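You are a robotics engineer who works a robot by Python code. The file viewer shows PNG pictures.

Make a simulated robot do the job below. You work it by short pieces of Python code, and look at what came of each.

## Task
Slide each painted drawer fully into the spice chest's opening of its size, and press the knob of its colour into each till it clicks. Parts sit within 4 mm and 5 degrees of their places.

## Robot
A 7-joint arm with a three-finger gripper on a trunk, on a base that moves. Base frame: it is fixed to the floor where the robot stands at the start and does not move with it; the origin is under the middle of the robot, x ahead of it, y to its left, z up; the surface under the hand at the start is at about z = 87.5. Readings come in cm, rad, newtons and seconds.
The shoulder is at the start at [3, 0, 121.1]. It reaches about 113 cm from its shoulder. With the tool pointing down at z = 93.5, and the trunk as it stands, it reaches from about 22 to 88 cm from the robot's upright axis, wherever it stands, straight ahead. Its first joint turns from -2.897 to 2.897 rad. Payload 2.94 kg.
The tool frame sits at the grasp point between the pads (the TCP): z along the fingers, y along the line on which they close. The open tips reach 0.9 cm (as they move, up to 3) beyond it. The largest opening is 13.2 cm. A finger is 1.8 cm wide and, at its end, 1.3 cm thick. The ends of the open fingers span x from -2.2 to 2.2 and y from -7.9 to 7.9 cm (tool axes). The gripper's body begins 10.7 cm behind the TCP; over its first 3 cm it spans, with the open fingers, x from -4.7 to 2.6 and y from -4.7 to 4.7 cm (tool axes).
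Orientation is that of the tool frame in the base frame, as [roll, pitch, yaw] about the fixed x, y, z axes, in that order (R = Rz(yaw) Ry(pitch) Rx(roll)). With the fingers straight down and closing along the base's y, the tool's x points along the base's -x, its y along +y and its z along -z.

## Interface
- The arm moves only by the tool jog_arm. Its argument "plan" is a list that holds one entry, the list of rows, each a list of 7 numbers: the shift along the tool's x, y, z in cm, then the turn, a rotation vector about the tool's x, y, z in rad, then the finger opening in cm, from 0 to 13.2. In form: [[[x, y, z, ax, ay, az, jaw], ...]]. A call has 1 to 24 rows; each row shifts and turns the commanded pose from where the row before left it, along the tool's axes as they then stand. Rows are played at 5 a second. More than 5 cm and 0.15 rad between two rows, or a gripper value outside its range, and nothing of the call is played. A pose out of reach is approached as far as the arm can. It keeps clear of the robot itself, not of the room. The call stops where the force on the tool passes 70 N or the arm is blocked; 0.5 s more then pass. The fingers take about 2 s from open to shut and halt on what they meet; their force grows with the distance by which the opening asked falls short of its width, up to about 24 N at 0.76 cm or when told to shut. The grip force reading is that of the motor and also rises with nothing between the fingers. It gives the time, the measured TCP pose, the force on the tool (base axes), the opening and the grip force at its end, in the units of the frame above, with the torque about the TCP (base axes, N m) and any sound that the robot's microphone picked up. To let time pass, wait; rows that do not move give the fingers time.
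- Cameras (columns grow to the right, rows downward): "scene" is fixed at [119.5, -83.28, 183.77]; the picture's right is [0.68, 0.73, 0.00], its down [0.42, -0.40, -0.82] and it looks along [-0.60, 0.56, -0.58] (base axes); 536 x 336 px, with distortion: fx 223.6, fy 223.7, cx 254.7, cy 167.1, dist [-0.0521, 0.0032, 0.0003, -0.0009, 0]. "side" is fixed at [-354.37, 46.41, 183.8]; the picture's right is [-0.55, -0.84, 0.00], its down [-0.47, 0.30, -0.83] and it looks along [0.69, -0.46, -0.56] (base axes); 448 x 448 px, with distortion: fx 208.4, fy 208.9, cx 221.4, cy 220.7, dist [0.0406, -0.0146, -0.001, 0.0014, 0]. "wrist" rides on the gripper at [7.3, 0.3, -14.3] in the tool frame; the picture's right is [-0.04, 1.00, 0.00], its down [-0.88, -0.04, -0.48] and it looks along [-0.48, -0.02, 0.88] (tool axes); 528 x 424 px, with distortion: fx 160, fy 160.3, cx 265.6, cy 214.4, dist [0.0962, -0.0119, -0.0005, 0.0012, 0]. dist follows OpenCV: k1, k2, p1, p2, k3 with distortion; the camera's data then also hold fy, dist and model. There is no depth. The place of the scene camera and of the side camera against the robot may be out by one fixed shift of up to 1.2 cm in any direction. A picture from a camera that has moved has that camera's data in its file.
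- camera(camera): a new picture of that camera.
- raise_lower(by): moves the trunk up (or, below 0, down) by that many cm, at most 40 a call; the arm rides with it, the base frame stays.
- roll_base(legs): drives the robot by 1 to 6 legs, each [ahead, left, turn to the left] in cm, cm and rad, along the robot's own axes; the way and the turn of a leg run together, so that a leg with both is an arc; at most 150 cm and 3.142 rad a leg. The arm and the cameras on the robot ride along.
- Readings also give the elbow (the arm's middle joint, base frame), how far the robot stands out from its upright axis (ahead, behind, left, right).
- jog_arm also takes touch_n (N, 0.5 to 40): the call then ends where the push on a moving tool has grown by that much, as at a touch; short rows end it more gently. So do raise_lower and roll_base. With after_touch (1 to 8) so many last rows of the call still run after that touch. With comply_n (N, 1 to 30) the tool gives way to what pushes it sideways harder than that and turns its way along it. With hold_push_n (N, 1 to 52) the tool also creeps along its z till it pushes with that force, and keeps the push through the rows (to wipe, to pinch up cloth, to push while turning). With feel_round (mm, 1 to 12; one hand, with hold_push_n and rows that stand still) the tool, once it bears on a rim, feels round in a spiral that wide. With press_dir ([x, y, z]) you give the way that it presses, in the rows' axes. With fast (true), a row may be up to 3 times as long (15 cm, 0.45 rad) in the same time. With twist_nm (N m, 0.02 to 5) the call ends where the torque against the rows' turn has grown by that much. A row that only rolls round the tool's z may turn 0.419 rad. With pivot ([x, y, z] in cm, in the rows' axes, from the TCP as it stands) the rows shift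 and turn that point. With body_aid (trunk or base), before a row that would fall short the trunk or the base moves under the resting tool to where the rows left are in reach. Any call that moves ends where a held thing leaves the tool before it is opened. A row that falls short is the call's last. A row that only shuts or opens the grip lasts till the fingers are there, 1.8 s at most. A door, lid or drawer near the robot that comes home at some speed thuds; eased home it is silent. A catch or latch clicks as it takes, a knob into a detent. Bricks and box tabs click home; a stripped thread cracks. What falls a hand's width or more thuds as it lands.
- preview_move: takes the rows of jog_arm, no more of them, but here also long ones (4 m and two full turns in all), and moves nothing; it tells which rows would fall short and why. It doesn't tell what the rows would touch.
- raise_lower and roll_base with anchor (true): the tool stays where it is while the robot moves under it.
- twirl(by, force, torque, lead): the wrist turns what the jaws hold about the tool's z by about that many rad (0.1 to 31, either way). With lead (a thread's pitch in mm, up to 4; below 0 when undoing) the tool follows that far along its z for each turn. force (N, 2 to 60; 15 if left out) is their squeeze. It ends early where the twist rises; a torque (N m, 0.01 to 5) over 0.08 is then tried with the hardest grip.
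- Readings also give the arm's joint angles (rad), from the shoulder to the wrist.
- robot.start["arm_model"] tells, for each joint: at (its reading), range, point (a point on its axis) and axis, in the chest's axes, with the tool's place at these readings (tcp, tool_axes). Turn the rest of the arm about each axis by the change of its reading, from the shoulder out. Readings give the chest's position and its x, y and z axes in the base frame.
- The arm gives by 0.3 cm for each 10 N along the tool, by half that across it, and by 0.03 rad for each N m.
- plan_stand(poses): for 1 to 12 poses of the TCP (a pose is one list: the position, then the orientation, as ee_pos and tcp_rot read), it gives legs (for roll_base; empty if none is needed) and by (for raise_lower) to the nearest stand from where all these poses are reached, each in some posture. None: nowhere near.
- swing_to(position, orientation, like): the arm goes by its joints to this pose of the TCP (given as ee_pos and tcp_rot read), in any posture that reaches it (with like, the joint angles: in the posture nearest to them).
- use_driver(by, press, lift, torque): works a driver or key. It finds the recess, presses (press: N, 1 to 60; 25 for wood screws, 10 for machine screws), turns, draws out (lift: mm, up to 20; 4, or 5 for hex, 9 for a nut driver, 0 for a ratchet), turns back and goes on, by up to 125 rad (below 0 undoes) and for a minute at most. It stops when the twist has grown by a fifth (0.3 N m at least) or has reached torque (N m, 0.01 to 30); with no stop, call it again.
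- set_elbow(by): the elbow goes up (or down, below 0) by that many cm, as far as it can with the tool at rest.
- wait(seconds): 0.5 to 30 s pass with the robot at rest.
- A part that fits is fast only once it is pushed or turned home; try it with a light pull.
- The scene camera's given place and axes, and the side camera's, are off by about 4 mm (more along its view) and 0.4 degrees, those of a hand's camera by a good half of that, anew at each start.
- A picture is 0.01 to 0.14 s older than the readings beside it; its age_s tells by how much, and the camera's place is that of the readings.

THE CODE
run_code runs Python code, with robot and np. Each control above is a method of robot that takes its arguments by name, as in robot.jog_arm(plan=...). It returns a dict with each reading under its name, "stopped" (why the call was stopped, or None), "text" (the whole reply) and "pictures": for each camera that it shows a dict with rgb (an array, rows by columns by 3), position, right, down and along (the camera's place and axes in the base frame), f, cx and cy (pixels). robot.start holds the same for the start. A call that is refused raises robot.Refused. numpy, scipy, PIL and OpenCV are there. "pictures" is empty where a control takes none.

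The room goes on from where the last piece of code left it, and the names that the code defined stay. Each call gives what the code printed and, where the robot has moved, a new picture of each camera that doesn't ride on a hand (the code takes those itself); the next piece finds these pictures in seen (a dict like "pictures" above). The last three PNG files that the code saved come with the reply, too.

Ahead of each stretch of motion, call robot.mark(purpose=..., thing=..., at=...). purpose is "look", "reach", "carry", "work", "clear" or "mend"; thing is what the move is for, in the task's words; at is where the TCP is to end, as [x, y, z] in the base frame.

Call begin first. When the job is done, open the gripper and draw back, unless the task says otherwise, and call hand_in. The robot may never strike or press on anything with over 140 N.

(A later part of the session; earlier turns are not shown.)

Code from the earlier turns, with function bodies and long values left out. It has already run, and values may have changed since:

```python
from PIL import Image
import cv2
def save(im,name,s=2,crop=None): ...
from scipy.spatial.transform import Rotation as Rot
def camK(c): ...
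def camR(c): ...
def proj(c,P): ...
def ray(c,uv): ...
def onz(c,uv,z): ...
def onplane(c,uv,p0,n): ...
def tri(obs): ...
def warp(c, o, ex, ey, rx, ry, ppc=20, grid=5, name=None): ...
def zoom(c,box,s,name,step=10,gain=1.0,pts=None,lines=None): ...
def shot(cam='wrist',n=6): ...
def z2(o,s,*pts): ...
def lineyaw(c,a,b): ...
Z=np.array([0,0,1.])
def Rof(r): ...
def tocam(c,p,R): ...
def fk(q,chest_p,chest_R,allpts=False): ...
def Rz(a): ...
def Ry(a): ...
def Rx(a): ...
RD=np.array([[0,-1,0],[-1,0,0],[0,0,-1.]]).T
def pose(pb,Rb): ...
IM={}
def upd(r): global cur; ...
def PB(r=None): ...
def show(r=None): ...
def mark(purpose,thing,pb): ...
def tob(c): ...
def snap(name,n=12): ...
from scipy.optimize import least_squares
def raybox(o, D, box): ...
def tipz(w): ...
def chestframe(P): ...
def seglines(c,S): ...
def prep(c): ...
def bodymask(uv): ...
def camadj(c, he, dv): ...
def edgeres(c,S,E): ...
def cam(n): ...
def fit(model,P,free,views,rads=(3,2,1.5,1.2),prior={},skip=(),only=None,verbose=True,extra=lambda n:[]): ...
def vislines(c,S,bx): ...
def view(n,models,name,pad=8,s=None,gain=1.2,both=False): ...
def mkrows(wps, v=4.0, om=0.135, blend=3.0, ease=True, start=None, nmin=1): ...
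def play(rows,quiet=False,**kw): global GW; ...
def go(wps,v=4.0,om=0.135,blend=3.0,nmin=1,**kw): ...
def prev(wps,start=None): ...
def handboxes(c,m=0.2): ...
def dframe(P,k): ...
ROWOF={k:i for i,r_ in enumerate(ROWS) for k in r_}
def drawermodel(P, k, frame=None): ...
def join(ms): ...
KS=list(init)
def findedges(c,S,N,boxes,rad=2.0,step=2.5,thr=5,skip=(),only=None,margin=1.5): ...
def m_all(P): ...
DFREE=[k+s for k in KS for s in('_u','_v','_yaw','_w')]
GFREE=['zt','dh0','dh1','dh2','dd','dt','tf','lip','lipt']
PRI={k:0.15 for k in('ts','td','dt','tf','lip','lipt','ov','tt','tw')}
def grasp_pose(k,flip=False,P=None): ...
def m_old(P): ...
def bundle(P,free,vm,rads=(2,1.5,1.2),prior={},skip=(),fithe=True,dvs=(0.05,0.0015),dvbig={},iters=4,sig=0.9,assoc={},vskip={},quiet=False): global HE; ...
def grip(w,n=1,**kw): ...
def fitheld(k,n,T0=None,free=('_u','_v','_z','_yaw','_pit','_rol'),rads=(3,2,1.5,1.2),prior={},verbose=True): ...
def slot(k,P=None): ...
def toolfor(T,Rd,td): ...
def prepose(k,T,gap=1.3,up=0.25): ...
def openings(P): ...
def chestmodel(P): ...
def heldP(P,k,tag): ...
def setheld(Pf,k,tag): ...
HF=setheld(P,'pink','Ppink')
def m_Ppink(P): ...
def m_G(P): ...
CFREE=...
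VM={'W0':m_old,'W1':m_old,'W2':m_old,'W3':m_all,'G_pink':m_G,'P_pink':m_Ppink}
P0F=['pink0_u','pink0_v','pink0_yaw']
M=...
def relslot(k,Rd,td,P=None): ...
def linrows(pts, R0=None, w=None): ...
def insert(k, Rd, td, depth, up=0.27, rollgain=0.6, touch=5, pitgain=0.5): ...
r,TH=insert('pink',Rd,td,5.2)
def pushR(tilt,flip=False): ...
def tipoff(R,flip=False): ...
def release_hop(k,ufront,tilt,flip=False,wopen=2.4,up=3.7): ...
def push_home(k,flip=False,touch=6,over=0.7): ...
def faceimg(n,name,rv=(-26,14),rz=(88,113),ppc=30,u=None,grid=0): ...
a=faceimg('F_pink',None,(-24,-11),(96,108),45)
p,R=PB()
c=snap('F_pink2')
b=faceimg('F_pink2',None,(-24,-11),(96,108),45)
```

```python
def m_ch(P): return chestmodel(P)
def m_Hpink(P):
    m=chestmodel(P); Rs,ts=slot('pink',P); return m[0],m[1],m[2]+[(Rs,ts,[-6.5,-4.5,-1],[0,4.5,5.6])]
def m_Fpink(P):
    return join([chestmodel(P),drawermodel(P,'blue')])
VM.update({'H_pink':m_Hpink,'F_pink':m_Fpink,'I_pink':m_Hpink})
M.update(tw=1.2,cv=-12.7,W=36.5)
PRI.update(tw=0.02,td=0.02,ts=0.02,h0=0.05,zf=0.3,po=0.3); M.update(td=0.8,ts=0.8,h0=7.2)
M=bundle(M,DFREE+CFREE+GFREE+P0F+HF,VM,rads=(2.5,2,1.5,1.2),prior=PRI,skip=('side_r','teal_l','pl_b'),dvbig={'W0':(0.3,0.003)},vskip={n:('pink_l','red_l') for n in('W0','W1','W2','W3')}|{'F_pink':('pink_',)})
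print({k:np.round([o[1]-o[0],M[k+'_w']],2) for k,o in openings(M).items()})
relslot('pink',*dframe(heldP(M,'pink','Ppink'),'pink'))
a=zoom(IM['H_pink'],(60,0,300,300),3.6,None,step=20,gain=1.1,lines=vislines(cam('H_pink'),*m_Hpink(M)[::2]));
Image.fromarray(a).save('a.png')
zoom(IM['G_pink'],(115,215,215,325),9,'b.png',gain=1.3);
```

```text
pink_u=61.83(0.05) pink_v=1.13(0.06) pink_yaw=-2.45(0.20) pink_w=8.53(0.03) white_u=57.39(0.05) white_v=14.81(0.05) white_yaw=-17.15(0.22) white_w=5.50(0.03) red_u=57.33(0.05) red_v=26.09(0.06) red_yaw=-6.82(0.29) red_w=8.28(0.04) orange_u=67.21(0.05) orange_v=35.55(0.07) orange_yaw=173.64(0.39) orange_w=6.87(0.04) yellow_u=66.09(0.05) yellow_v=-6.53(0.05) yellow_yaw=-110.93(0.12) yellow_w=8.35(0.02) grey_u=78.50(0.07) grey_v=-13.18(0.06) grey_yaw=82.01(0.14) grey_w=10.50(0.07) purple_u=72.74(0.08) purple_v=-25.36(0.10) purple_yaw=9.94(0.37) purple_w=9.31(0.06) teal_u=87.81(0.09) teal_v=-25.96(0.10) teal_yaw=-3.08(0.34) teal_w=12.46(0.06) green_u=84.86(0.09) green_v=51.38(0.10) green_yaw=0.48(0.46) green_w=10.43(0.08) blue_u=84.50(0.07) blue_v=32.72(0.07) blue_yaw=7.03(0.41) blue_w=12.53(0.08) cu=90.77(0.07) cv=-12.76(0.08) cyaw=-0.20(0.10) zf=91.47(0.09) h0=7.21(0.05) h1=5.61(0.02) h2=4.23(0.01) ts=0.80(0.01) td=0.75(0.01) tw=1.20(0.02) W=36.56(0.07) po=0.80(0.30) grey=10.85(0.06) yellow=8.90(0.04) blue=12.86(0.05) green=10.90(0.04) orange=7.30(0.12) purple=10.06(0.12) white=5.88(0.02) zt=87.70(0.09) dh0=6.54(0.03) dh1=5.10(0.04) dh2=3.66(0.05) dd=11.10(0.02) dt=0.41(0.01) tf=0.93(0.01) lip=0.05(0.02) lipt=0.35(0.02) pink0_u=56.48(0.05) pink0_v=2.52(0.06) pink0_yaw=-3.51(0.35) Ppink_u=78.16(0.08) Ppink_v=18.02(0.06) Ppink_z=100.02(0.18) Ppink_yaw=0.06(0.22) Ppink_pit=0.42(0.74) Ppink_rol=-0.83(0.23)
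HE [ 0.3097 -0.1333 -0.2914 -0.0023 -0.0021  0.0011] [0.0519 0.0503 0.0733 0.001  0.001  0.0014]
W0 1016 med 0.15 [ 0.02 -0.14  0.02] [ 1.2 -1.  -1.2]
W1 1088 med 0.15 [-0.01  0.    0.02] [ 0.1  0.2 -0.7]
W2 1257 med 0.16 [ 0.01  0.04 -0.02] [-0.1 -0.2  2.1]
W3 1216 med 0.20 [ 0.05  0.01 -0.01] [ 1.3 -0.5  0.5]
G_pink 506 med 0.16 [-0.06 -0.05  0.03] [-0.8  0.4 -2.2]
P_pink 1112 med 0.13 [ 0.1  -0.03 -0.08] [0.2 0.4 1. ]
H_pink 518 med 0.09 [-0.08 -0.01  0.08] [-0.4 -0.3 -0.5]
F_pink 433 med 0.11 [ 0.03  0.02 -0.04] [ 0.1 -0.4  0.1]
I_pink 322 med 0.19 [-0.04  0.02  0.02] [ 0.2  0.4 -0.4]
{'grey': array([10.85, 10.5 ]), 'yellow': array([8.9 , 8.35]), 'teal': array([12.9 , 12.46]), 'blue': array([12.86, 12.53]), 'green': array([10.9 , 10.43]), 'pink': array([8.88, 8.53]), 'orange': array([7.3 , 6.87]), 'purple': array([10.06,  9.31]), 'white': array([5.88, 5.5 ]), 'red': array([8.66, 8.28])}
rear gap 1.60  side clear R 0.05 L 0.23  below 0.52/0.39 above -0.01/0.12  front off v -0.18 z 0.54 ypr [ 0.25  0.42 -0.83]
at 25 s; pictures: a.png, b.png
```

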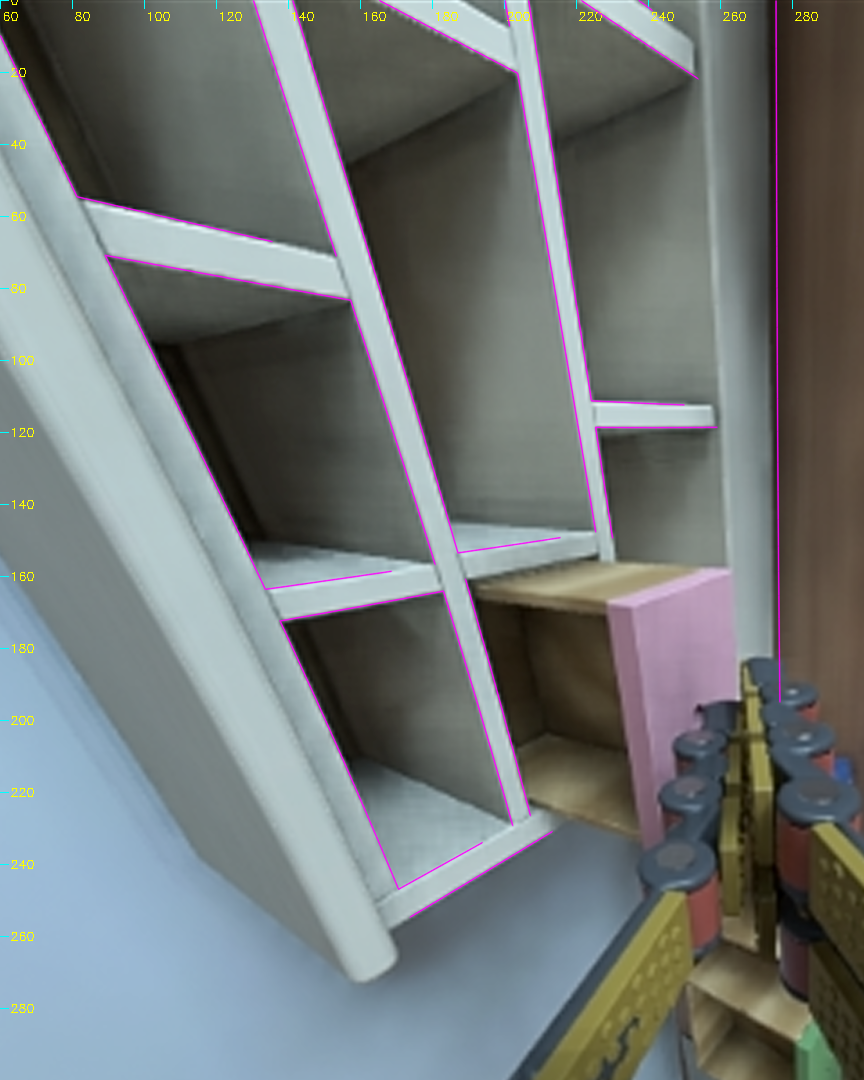

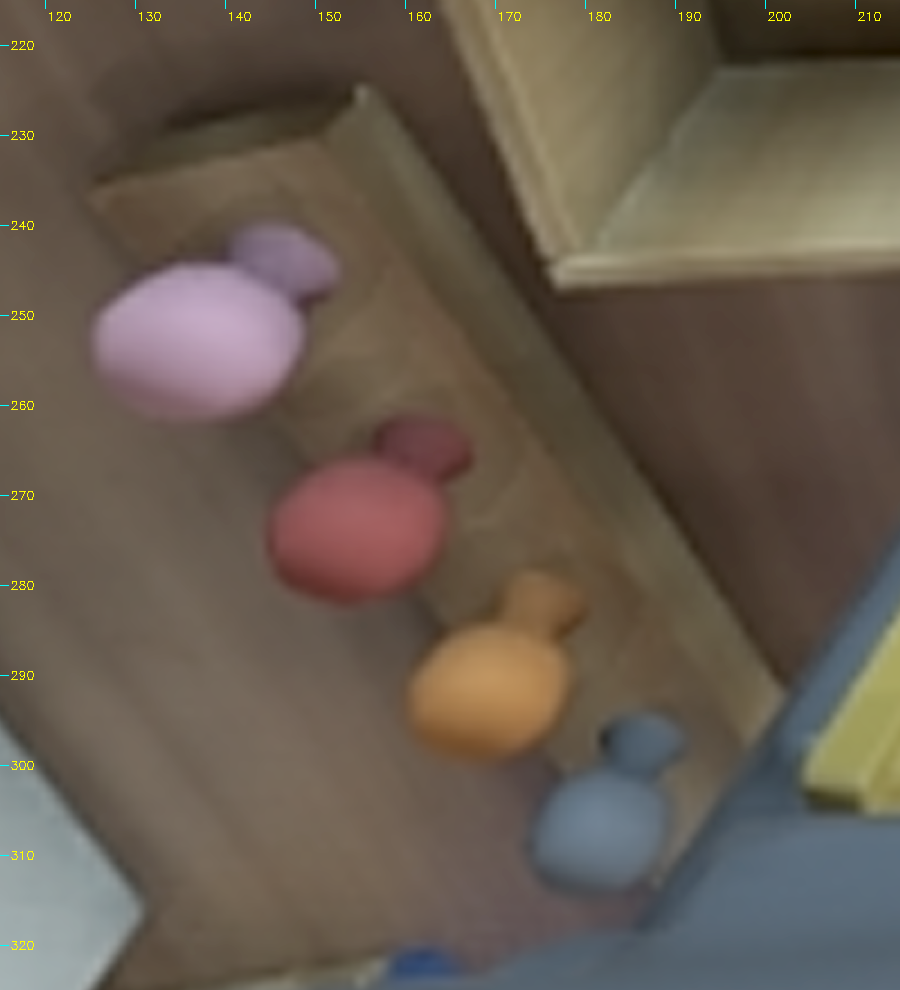

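```python
KN=['pink','red','orange','grey','blue','purple','yellow','green','white','teal']
def silh(c,ctr,a,b,axis=Z,n=28):
    # outline of a spheroid (radius a, half-length b along axis)
    A=a*np.eye(3)+(b-a)*np.outer(axis,axis); o=np.linalg.solve(A,c['position']-ctr); L=np.linalg.norm(o); d=o/L
    e1=np.cross(d,c['right']); e1/=np.linalg.norm(e1); e2=np.cross(d,e1); t=np.arange(n)*2*np.pi/n
    Q=d/L+np.sqrt(1-1/L**2)*(np.cos(t)[:,None]*e1+np.sin(t)[:,None]*e2)
    return ctr+Q@A.T
def curveedges(c,Q,rad,boxes=(),thr=5):
    im=prep(c); uv=proj(c,Q); tg=np.roll(uv,-1,0)-np.roll(uv,1,0); tg/=np.linalg.norm(tg,axis=1,keepdims=True)+1e-9; nr=np.c_[-tg[:,1],tg[:,0]]
    D=Q-c['position']; L=np.linalg.norm(D,axis=1); D/=L[:,None]
    vis=~bodymask(uv)&(uv[:,0]>3)&(uv[:,0]<524)&(uv[:,1]>3)&(uv[:,1]<420)
    for bx in boxes: vis&=raybox(c['position'],D,bx)>L
    o=np.arange(-np.ceil(rad*4)/4-1,rad+1.01,0.25); G=uv[:,None,:]+o[None,:,None]*nr[:,None,:]
    pr=cv2.remap(im,G[...,0].astype(np.float32),G[...,1].astype(np.float32),cv2.INTER_CUBIC); g=np.linalg.norm(pr[:,4:]-pr[:,:-4],axis=2)/1.73; oo=o[2:-2]; out=[]
    for j in np.where(vis)[0]:
        gj=g[j]; pk=np.where((gj[1:-1]>=gj[:-2])&(gj[1:-1]>gj[2:])&(gj[1:-1]>thr))[0]+1
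        if not len(pk): continue
        m=pk[np.argmax(gj[pk]*np.exp(-0.5*(oo[pk]/(0.8*rad))**2))]
        den=gj[m-1]-2*gj[m]+gj[m+1]; d=oo[m]+0.25*(0.5*(gj[m-1]-gj[m+1])/den if den<0 else 0)
        out.append((j,*(uv[j]+d*nr[j]),*nr[j],min(1,gj[m]/25)))
    return np.array(out).reshape(-1,6)
def fitball(x,views,free=(0,1,2),rads=(3,2,1.5,1),axis=Z,boxes=lambda n:handboxes(IM[n]),psd=None):
    x=np.array(x,float); free=list(free); cs={n:cam(n) for n in views}; x0=x.copy()
    psd=np.array(psd if psd is not None else [3]*5)
    for rad in rads:
        Es={n:curveedges(c,silh(c,x[:3],x[3],x[4],axis),rad,boxes(n)) for n,c in cs.items()}
        def f(y):
            z=x.copy(); z[free]=y; r=[(z-x0)/psd*0.5]
            for n,c in cs.items():
                E=Es[n]
                if len(E): r.append(((proj(c,silh(c,z[:3],z[3],z[4],axis))[E[:,0].astype(int)]-E[:,1:3])*E[:,3:5]).sum(1)*E[:,5])
            return np.concatenate(r)
        s=least_squares(f,x[free],loss='soft_l1',f_scale=0.3); x[free]=s.x
    return x,np.median(np.abs(s.fun[5:])) if len(s.fun)>5 else -1,len(s.fun)-5
w1=z2((140,90),4,(489,441),(525,416),(562,392),(600,365),(642,337),(686,307),(732,276),(781,243),(833,208),(888,169))
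X,e=tri([(cam('W1'),w1[0]),(cam('G_pink'),(137,253)),(cam('P_pink'),(255.5,94))]); print(X,e)
KP={}
vs=['W0','W1','W2','W3','G_pink','P_pink','I_pink','H_pink','F_pink']
def occl(n):
    b=handboxes(IM[n])
    if n in('P_pink','I_pink'): b=b+[(IM[n]['R'],IM[n]['p'],[-4.5,-10.7,0],[4.5,0.8,5.8])]
    return b
for k,uv in zip(KN,w1):
    x=np.r_[onz(cam('W1'),uv,X[2])[0],1.05,1.0]
    x,e,n=fitball(x,vs,free=range(5),boxes=occl); KP[k]=x; print(k,np.round(x,2),round(e,2),n)
for nm,uv1,uv2 in [('foot pink',(146.5,244),(138.5,220.2))]:
    print(nm,tri([(cam('G_pink'),uv1),(cam('W3'),(132.8,219.8))]))
print('strip corner',tri([(cam('G_pink'),(124.7,236.5)),(cam('P_pink'),(241,82)),(cam('I_pink'),(287,75))]))
c=cam('G_pink'); zoom(c,(115,215,215,325),9,'b.png',gain=1.3,lines=[proj(c,silh(c,x[:3],x[3],x[4])) for x in KP.values()]);
warp(cam('G_pink'),KP['pink'][:3],[0.35,-0.94,0],Z,(-14,5),(-5,3),60,1,'a.png');
```

```text
[79.68689709  6.70767776 90.98527502] [array([-0.02,  0.36]), array([1.51, 0.09]), array([-0.08, -0.2 ])]
pink [79.69  6.74 90.77  1.17  0.71] 0.19 243
red [79.07 10.72 90.78  1.17  0.85] 0.14 235
orange [78.45 14.69 90.76  1.18  0.67] 0.17 229
grey [77.82 18.67 90.65  1.18  0.52] 0.2 169
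blue [77.18 22.62 90.68  1.18  0.56] 0.2 150
purple [76.56 26.57 90.77  1.15  1.07] 0.16 104
yellow [75.84 30.43 90.88  1.1   0.99] 0.19 75
green [75.17 34.32 90.63  0.99  0.44] 0.24 73
white [74.54 38.31 90.96  1.13  1.09] 0.1 56
teal [73.75 41.97 91.08  1.03  0.34] 0.21 56
foot pink (array([79.99540839,  6.83369222, 88.85500212]), [array([ 0.99, -0.49]), array([-0.89,  0.35])])
strip corner (array([81.83342769,  5.06041605, 89.28263795]), [array([ 0.38, -0.02]), array([-0.7 , -0.53]), array([0.46, 0.37])])
at 25 s; pictures: b.png, a.png
```

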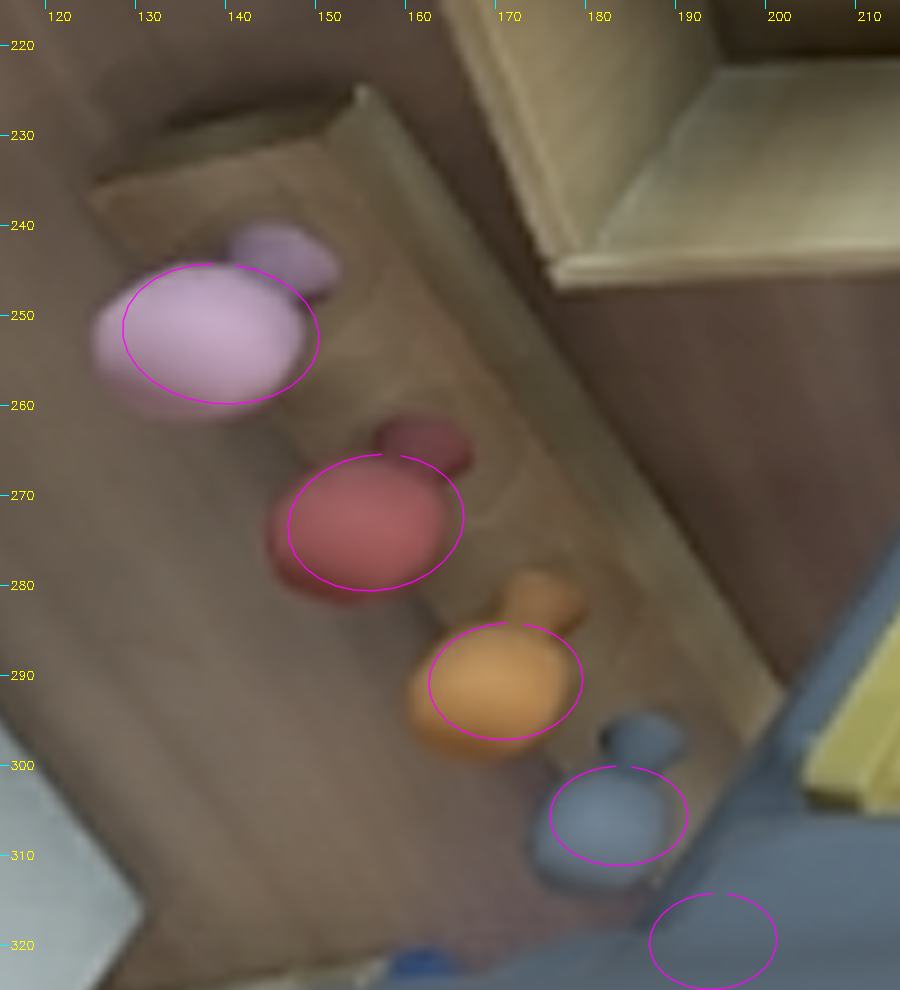

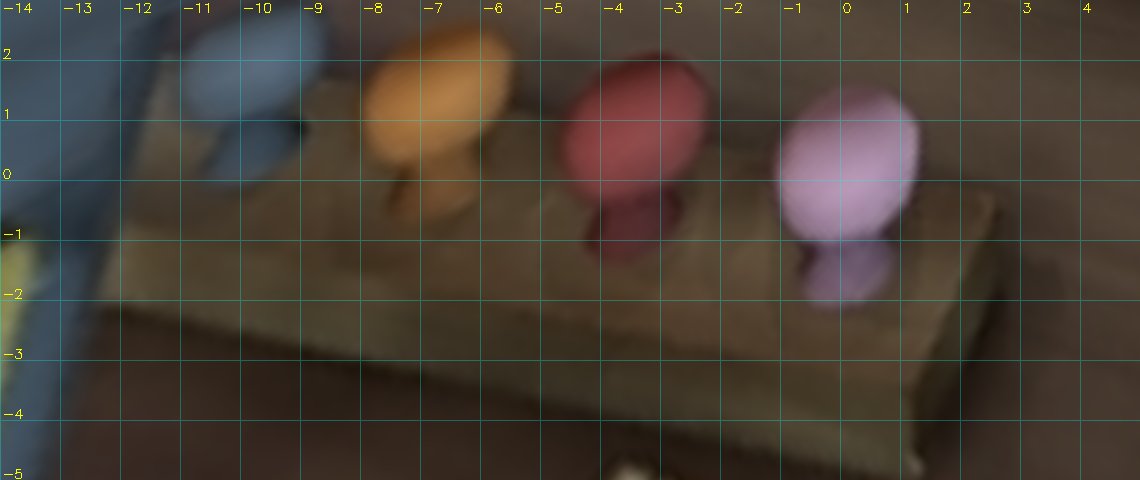

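```python
DONE=['pink']
def standing(): return [k for k in KS if k not in DONE]
def hover(k,flip=False,via=None,back=4.0,hz=5.2,rotvia=None):
    g,Rg=grasp_pose(k,flip); p,R=PB()
    mark('reach',k+' drawer',g+[0,0,0.4])
    wps=[(p+[-back,0,1.0],R,0.5)] if back else []
    wps+=via or []
    wps+=[(g+[0,0,hz+2.5],Rg,3.2),(g+[0,0,hz],Rg,3.2)]
    go(wps,blend=4)
    return look(k)
def look(k,tag='V_'):
    n=tag+k; c=snap(n); P=dict(M)
    P=fit(lambda Q:drawermodel(Q,k),P,[k+'_u',k+'_v',k+'_yaw'],[n],rads=(3,2,1.5,1.2))
    print('moved by',np.round([P[k+s]-M[k+s] for s in('_u','_v','_yaw')],2))
    zoom(c,(60,40,470,320),3,'a.png',step=20,gain=1.1,lines=vislines(cam(n),*drawermodel(P,k)[::2]))
    return P
P=hover('white')
```

```text
t 27.9 p [57.87 14.62 96.72] x [-0.296 -0.955  0.002] z [-0.001 -0.002 -1.   ] F [ 0.3  0.5 -0.7] T [-0.01 -0.02 -0.04] w 3.15 0.1 q [-0.552, 0.059, 0.565, 2.066, -0.002, 0.449, -1.14] stop None
    ["joints allow a turn about the tool's z of: [4.014, -1.745]"]
{'white_u': 57.52, 'white_v': 14.82, 'white_yaw': -17.13} {'V_white': (185, 0.25)}
moved by [0.13 0.01 0.02]
at 28 s; pictures: scene, side, a.png
```

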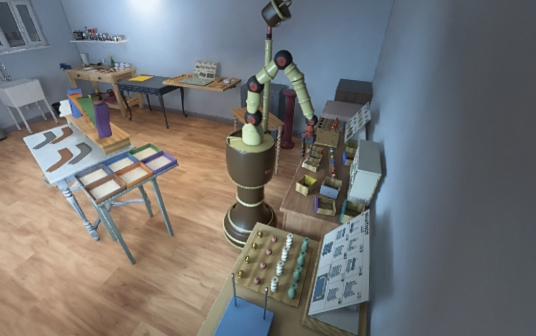

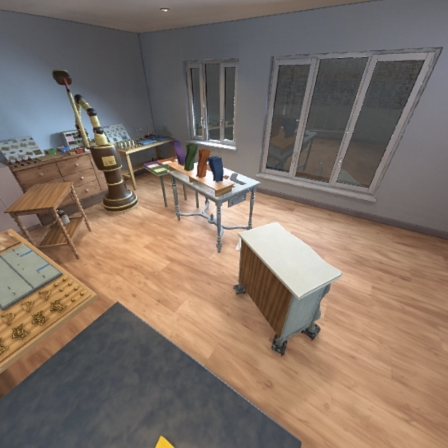

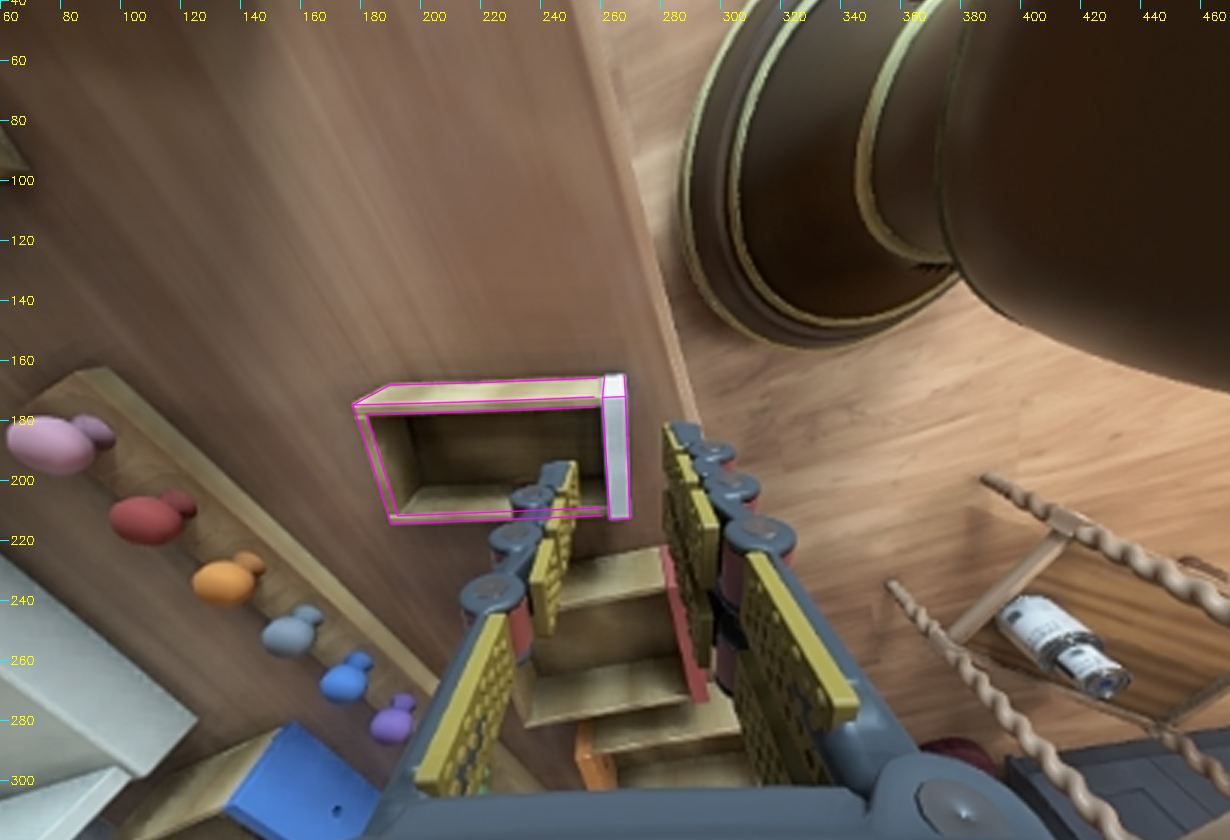

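```python
def pick(k,P,flip=False,dz=0.25):
    global TH,DZ
    M.update({k+s:P[k+s] for s in('_u','_v','_yaw')})
    g,Rg=grasp_pose(k,flip); g=g-0.15*Rg[:,1]+[0,0,dz]
    go([(g,Rg,2.8)],v=2.5,quiet=True); za=PB()[0][2]
    grip(0); c=snap('G_'+k)
    Pg,TH=fitheld(k,'G_'+k,free=('_u','_v','_yaw'))
    DZ=(za+PB()[0][2])/2-M['zt']; TH=(TH[0],np.array([TH[1][0],TH[1][1],DZ])); print('in hand',np.round(TH[1],2),np.round(TH[0][:,0],3))
def measure(k,n):
    # held drawer against the chest, in one picture
    global M,TH
    c=snap(n); R=c['R']@TH[0]; t=c['p']+c['R']@TH[1]; e=Rot.from_matrix(R).as_euler('ZYX',degrees=True); tag='P'+k
    M.update({tag+'_u':t[0],tag+'_v':t[1],tag+'_z':t[2],tag+'_yaw':e[0],tag+'_pit':e[1],tag+'_rol':e[2]})
    done=list(DONE)
    def m(P):
        a=chestmodel(P); keep=[i for i,s in enumerate(a[1]) if s[:-2] not in done]
        return join([(a[0][keep],[a[1][i] for i in keep],a[2]),drawermodel(heldP(P,k,tag),k)])
    fr=[tag+s for s in('_u','_v','_z','_yaw','_pit','_rol')]+[k+'_w']
    M=bundle(M,fr,{n:m},rads=(3,2,1.5,1.2),prior={tag+'_z':0.06,tag+'_pit':0.5,k+'_w':0.1},fithe=False,skip=('side_r','pl_b'),dvs=(0.08,0.002),sig=0.7)
    VM[n]=m; Rd,td=dframe(heldP(M,k,tag),k); relslot(k,Rd,td)
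    ms=m(M); cc=cam(n); uv=proj(cc,drawermodel(heldP(M,k,tag),k)[0].reshape(-1,3)); x0,y0=(uv.min(0)-45).astype(int); x1,y1=(uv.max(0)+45).astype(int)
    zoom(c,(x0,y0,x1,y1),5,'a.png',step=20,gain=1.2,lines=vislines(cc,ms[0],ms[2]+handboxes(c,0)))
    return Rd,td
def carry(k,lift=8.5,via=None,pitch=0.):
    Rs,ts=slot(k); Rt=Rs@Ry(pitch); rear=np.array([M['dd'],0,0])
    pp,Rp=toolfor(TH,Rt,ts+Rs@np.array([-1.3,0,0.27])-Rt@rear); p,R=PB()
    mark('carry',k+' drawer',pp+[6.5,0,0])
    wps=[(p+[0,0,lift],R)]+(via(pp,Rp) if via else [(pp+[-3.5,0,0],Rp)])+[(pp,Rp)]
    go(wps,blend=4)
    return measure(k,'P_'+k)
pick('white',P)
Rd,td=carry('white',lift=8)
```

```text
t 30.1 p [58.14 14.75 92.05] x [-0.287 -0.958  0.   ] z [ 0.001 -0.    -1.   ] F [-0.   0.1  0.5] T [-0.02  0.01  0.01] w 0.98 23.6 q [-0.548, 0.143, 0.621, 2.026, 0.0, 0.346, -1.152] stop None
    ['mean force: [0.09, 0.15, 0.18]', "joints allow a turn about the tool's z of: [4.014, -1.745]"]
{'white_u': 57.75, 'white_v': 14.76, 'white_yaw': -16.69} {'G_white': (216, 0.31)}
in hand [0.1  0.37 4.36] [ 0.    -1.     0.001]
t 32.6 p [ 78.82  10.27 110.72] x [-0.008 -1.     0.003] z [ 0.002 -0.003 -1.   ] F [-1.4  0.2 -0.8] T [-0.02  0.01  0.04] w 0.98 24.1 q [-0.433, 0.314, 0.311, 1.552, -0.002, 0.956, -1.552] stop None
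    ["joints allow a turn about the tool's z of: [4.538, -1.396]"]
Pwhite_u=78.33(0.03) Pwhite_v=10.20(0.04) Pwhite_z=106.38(0.05) Pwhite_yaw=-0.45(0.17) Pwhite_pit=-0.22(0.31) Pwhite_rol=-1.00(0.27) white_w=5.50(0.03)
P_white 569 med 0.14 [-0.01  0.08 -0.09] [-0.8  2.4  0.1]
rear gap 1.43  side clear R 0.05 L 0.27  below 0.58/0.48 above -0.00/0.09  front off v -0.09 z 0.49 ypr [-0.26 -0.22 -1.  ]
at 33 s; pictures: scene, side, a.png
```

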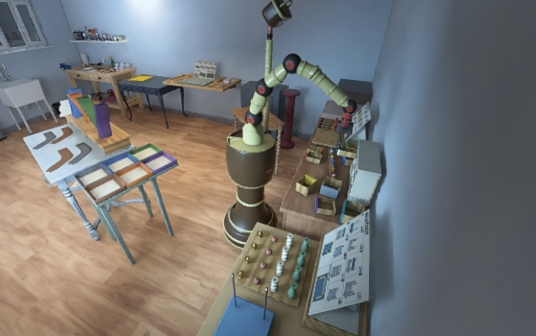

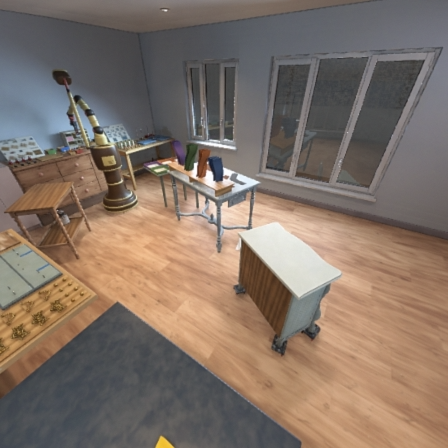

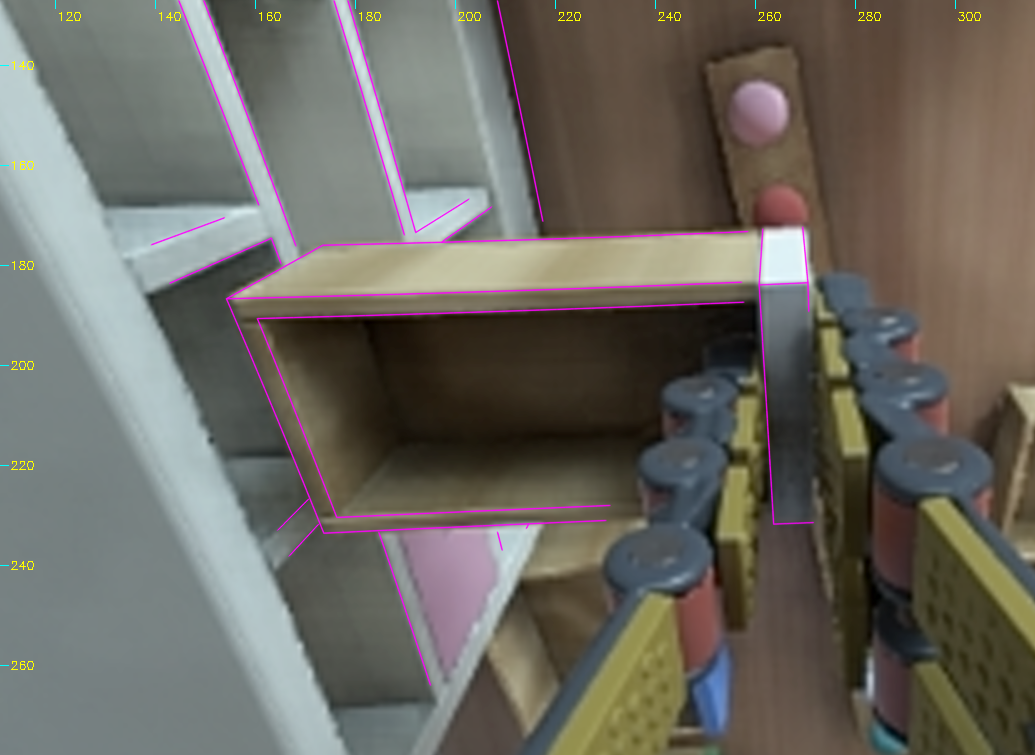

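```python
def measure(k,n,new=True):
    global M
    c=snap(n) if new else IM[n]; R=c['R']@TH[0]; t=c['p']+c['R']@TH[1]; e=Rot.from_matrix(R).as_euler('ZYX',degrees=True); tag='P'+k
    M.update({tag+'_u':t[0],tag+'_v':t[1],tag+'_z':t[2],tag+'_yaw':e[0],tag+'_pit':e[1],tag+'_rol':e[2]})
    done=list(DONE)
    def m(P):
        a=chestmodel(P); keep=[i for i,s in enumerate(a[1]) if s[:-2] not in done]
        return join([(a[0][keep],[a[1][i] for i in keep],a[2]),drawermodel(heldP(P,k,tag),k)])
    fr=[tag+s for s in('_u','_v','_z','_yaw','_pit','_rol')]+[k+'_w']
    M=bundle(M,fr,{n:m},rads=(3,2,1.5,1.2),prior={tag+'_z':0.06,tag+'_pit':0.4,tag+'_rol':0.15,k+'_w':0.1},fithe=False,skip=('side_r','pl_b','s_bot'),dvs=(0.08,0.002),sig=0.7)
    VM[n]=m; Rd,td=dframe(heldP(M,k,tag),k); relslot(k,Rd,td)
    ms=m(M); cc=cam(n); uv=proj(cc,drawermodel(heldP(M,k,tag),k)[0].reshape(-1,3)); x0,y0=(uv.min(0)-45).astype(int); x1,y1=(uv.max(0)+45).astype(int)
    zoom(c,(x0,y0,x1,y1),4.5,'a.png',step=20,gain=1.2,lines=vislines(cc,ms[0],ms[2]+handboxes(c,0)))
    return Rd,td
Rd,td=measure('white','P_white',new=False)
r,T=insert('white',Rd,td,5.4)
c=snap('I_white'); zoom(c,(100,60,400,330),3,'a.png',step=20,gain=1.1);
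```

```text
Pwhite_u=78.33(0.03) Pwhite_v=10.24(0.04) Pwhite_z=106.38(0.05) Pwhite_yaw=-0.48(0.18) Pwhite_pit=-0.21(0.28) Pwhite_rol=-0.19(0.15) white_w=5.46(0.03)
P_white 535 med 0.14 [-0.01  0.08 -0.08] [-0.7  2.4  0.1]
rear gap 1.43  side clear R 0.11 L 0.30  below 0.54/0.52 above 0.04/0.05  front off v -0.05 z 0.49 ypr [-0.28 -0.21 -0.19]
end tcp [ 85.66  10.29 110.48]
t 36.2 p [ 85.55  10.28 110.56] x [-0.008 -1.     0.001] z [ 0.002 -0.001 -1.   ] F [ 1.2  1.3 -0.5] T [0.02 0.05 0.02] w 0.98 23.8 q [-0.433, 0.482, 0.257, 1.349, -0.002, 1.045, -1.552] stop None
    ["joints allow a turn about the tool's z of: [4.538, -1.396]"]
at 36 s; pictures: scene, side, a.png
```

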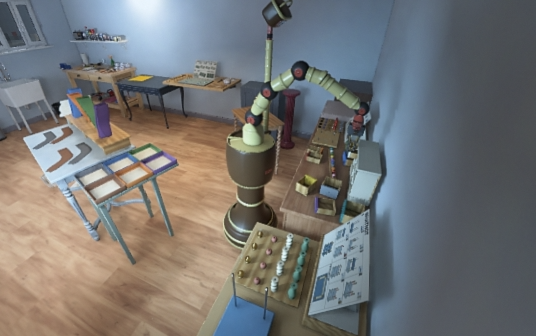

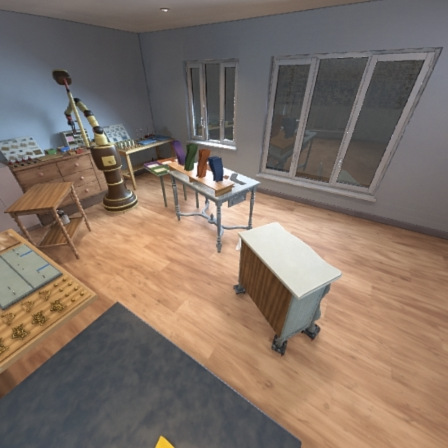

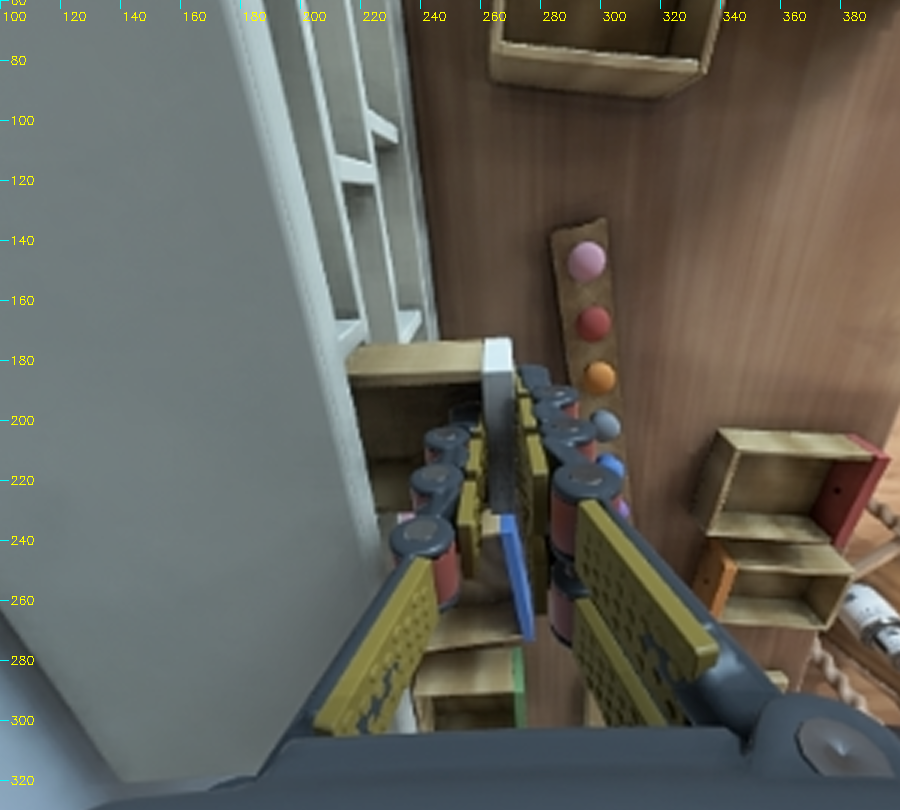

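```python
def release_hop(k,ufront,tilt,flip=False,wopen=2.4,up=3.6):
    Rs,ts=slot(k); h=M['dh%d'%ROWOF[k]]+M['lipt']; p,R=PB()
    Rp=pushR(tilt,flip); e=tipoff(Rp,flip); zc=ts[2]+[4.0,3.0,1.8][ROWOF[k]]
    mark('work',k+' drawer',np.array([ts[0]+.5,ts[1],zc])-e)
    a=np.array([ufront-0.9,ts[1],ts[2]+h+1.0])-e; b=np.array([ufront-0.9,ts[1],zc])-e
    grip(wopen,quiet=True)
    go([(p+[0,0,up],R,wopen),(a,pushR(tilt*0.8,flip),0.5),(b,Rp,0.)],v=2.6,blend=1.0)
def push_home(k,flip=False,touch=5,x1=0.15,over=1.3):
    Rs,ts=slot(k); p,R=PB(); x0=(p+tipoff(R,flip))[0]-ts[0]
    xs=list(np.linspace(x0,x1,int(np.ceil((x1-x0)/1.0))+1)[1:])+list(np.arange(x1+.2,over,0.13))
    rows=linrows([(p+Rs@np.array([x-x0,0,0]),None) for x in xs])
    r=play(rows,touch_n=touch); p,R=PB(); print('tip vs face',np.round(p+tipoff(R,flip)-ts,2))
    c=snap('F_'+k); zoom(c,(130,90,380,300),4,'b.png',step=20,gain=1.1)
    return r
release_hop('white',85.1,45)
c=snap('H_white'); zoom(c,(100,60,400,330),3,'a.png',step=20,gain=1.1);
```

```text
t 39.8 p [ 81.27  10.45 109.05] x [-0.004 -1.    -0.005] z [ 0.706  0.001 -0.708] F [-0.6  0.8 -0.4] T [-0.03  0.    0.01] w 0.0 19.5 q [-0.438, -0.4, 1.234, 1.491, -0.356, 0.031, -1.196] stop None
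    ["joints allow a turn about the tool's z of: [4.538, -4.189]"]
at 40 s; pictures: scene, side, a.png
```

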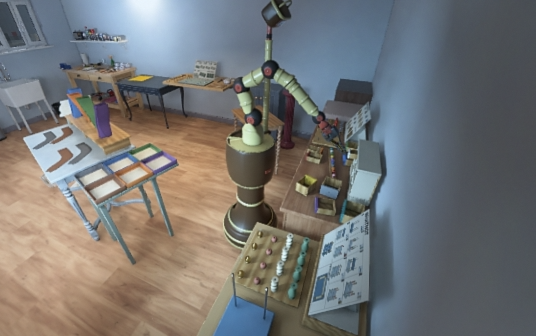

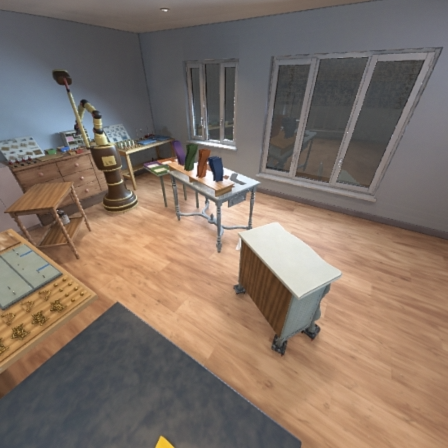

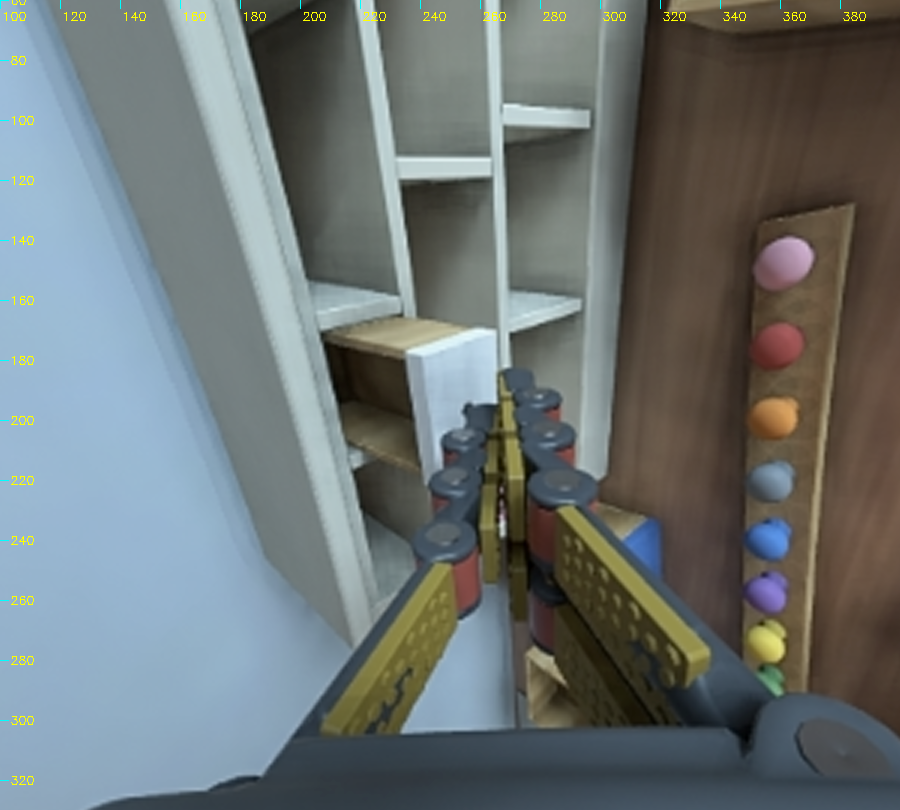

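```python
push_home('white');
```

```text
t 44.1 p [ 88.5   10.3  108.95] x [-0.004 -1.    -0.005] z [ 0.706  0.001 -0.708] F [-2.8 -0.2  1.8] T [-0.02  0.01  0.02] w 0.0 19.3 q [-0.435, -0.098, 1.007, 1.421, -0.319, 0.024, -1.234] stop stopped in row 12: the force on the tool changed by as much as was asked; the commanded pose now lies on the row's line, as far along as the tool got
    ["joints allow a turn about the tool's z of: [4.538, -4.189]", "stopped in row 12: the force on the tool changed by as much as was asked; the commanded pose now lies on the row's line, as far along as the tool got"]
tip vs face [0.61 0.05 1.64]
at 44 s; pictures: scene, side, b.png
```

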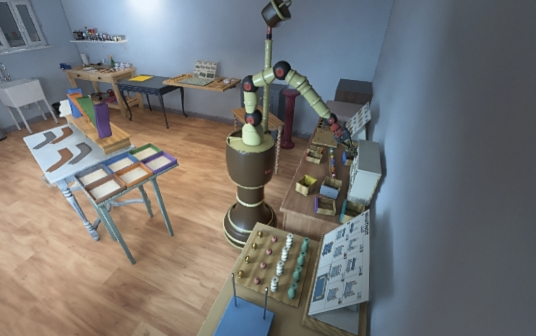

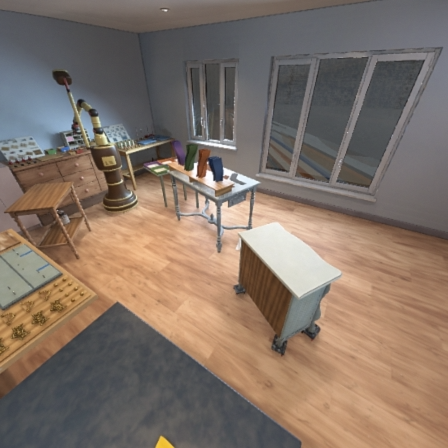

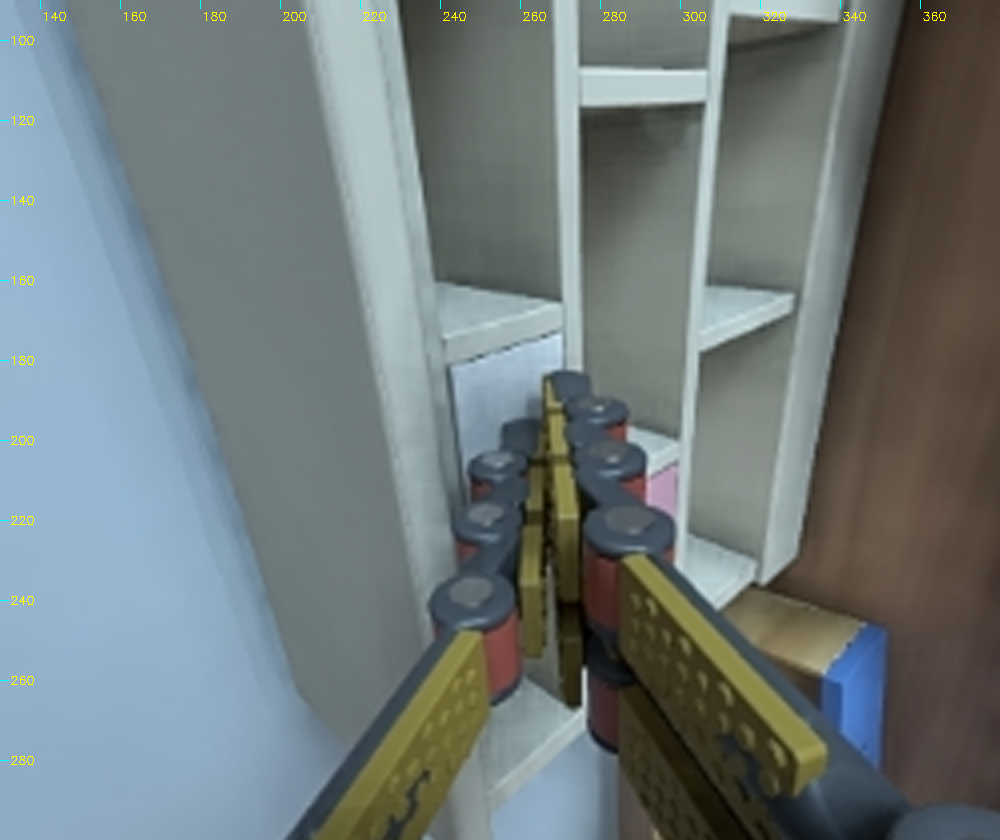

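```python
DONE.append('white')
P=hover('red')
```

```text
t 47.4 p [57.92 26.06 96.86] x [-0.122 -0.993  0.002] z [ 0.    -0.002 -1.   ] F [ 0.7  0.  -0.2] T [-0.03 -0.03  0.  ] w 3.09 0.1 q [-0.817, -0.225, 1.075, 1.656, -0.002, 0.634, -1.052] stop None
    ["joints allow a turn about the tool's z of: [4.014, -1.92]"]
{'red_u': 57.51, 'red_v': 25.97, 'red_yaw': -6.61} {'V_red': (219, 0.29)}
moved by [ 0.18 -0.12  0.21]
at 47 s; pictures: scene, side, a.png
```

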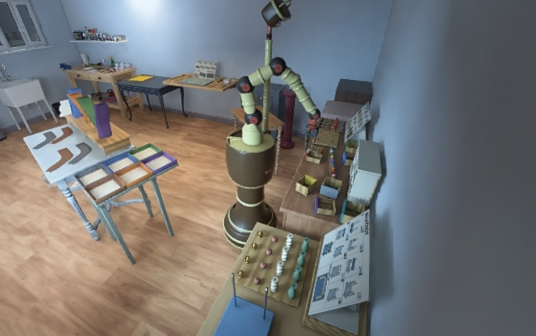

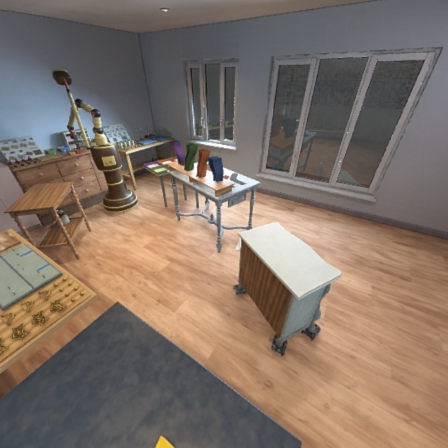

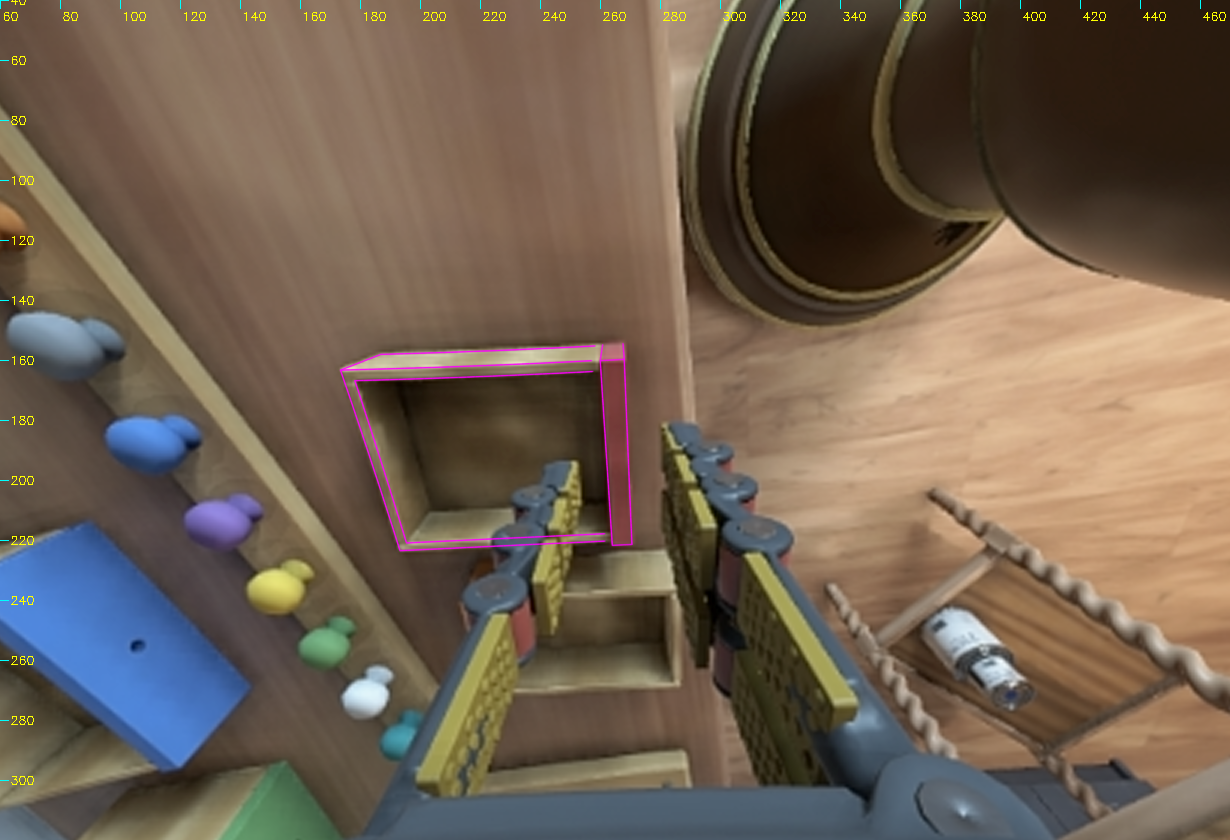

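```python
pick('red',P)
Rd,td=carry('red',lift=8)
```

```text
t 49.9 p [58.01 25.87 91.99] x [-0.113 -0.994  0.002] z [ 0.001 -0.002 -1.   ] F [0.4 0.4 0.7] T [-0.01 -0.02  0.01] w 1.0 23.8 q [-0.812, -0.147, 1.126, 1.62, -0.003, 0.539, -1.065] stop None
    ['mean force: [-0.07, -0.12, -0.16]', "joints allow a turn about the tool's z of: [4.014, -1.92]"]
{'red_u': 57.56, 'red_v': 25.99, 'red_yaw': -6.52} {'G_red': (229, 0.35)}
in hand [-0.08  0.47  4.31] [ 0.001 -1.     0.002]
t 52.4 p [ 79.02  18.1  110.41] x [-0.009 -1.    -0.002] z [-0.003  0.002 -1.   ] F [-0.1  0.6 -1.5] T [-0.01  0.02  0.04] w 1.0 23.5 q [-0.56, 0.127, 0.749, 1.201, 0.002, 1.061, -1.426] stop None
    ["joints allow a turn about the tool's z of: [4.363, -1.571]"]
Pred_u=78.64(0.03) Pred_v=18.33(0.04) Pred_z=106.14(0.05) Pred_yaw=-0.62(0.16) Pred_pit=-0.16(0.27) Pred_rol=0.22(0.15) red_w=8.30(0.04)
P_red 473 med 0.12 [0.04 0.   0.05] [-1.2 -1.1  0. ]
rear gap 1.14  side clear R 0.11 L 0.24  below 0.26/0.29 above 0.32/0.28  front off v 0.02 z 0.24 ypr [-0.42 -0.16  0.22]
at 52 s; pictures: scene, side, a.png
```

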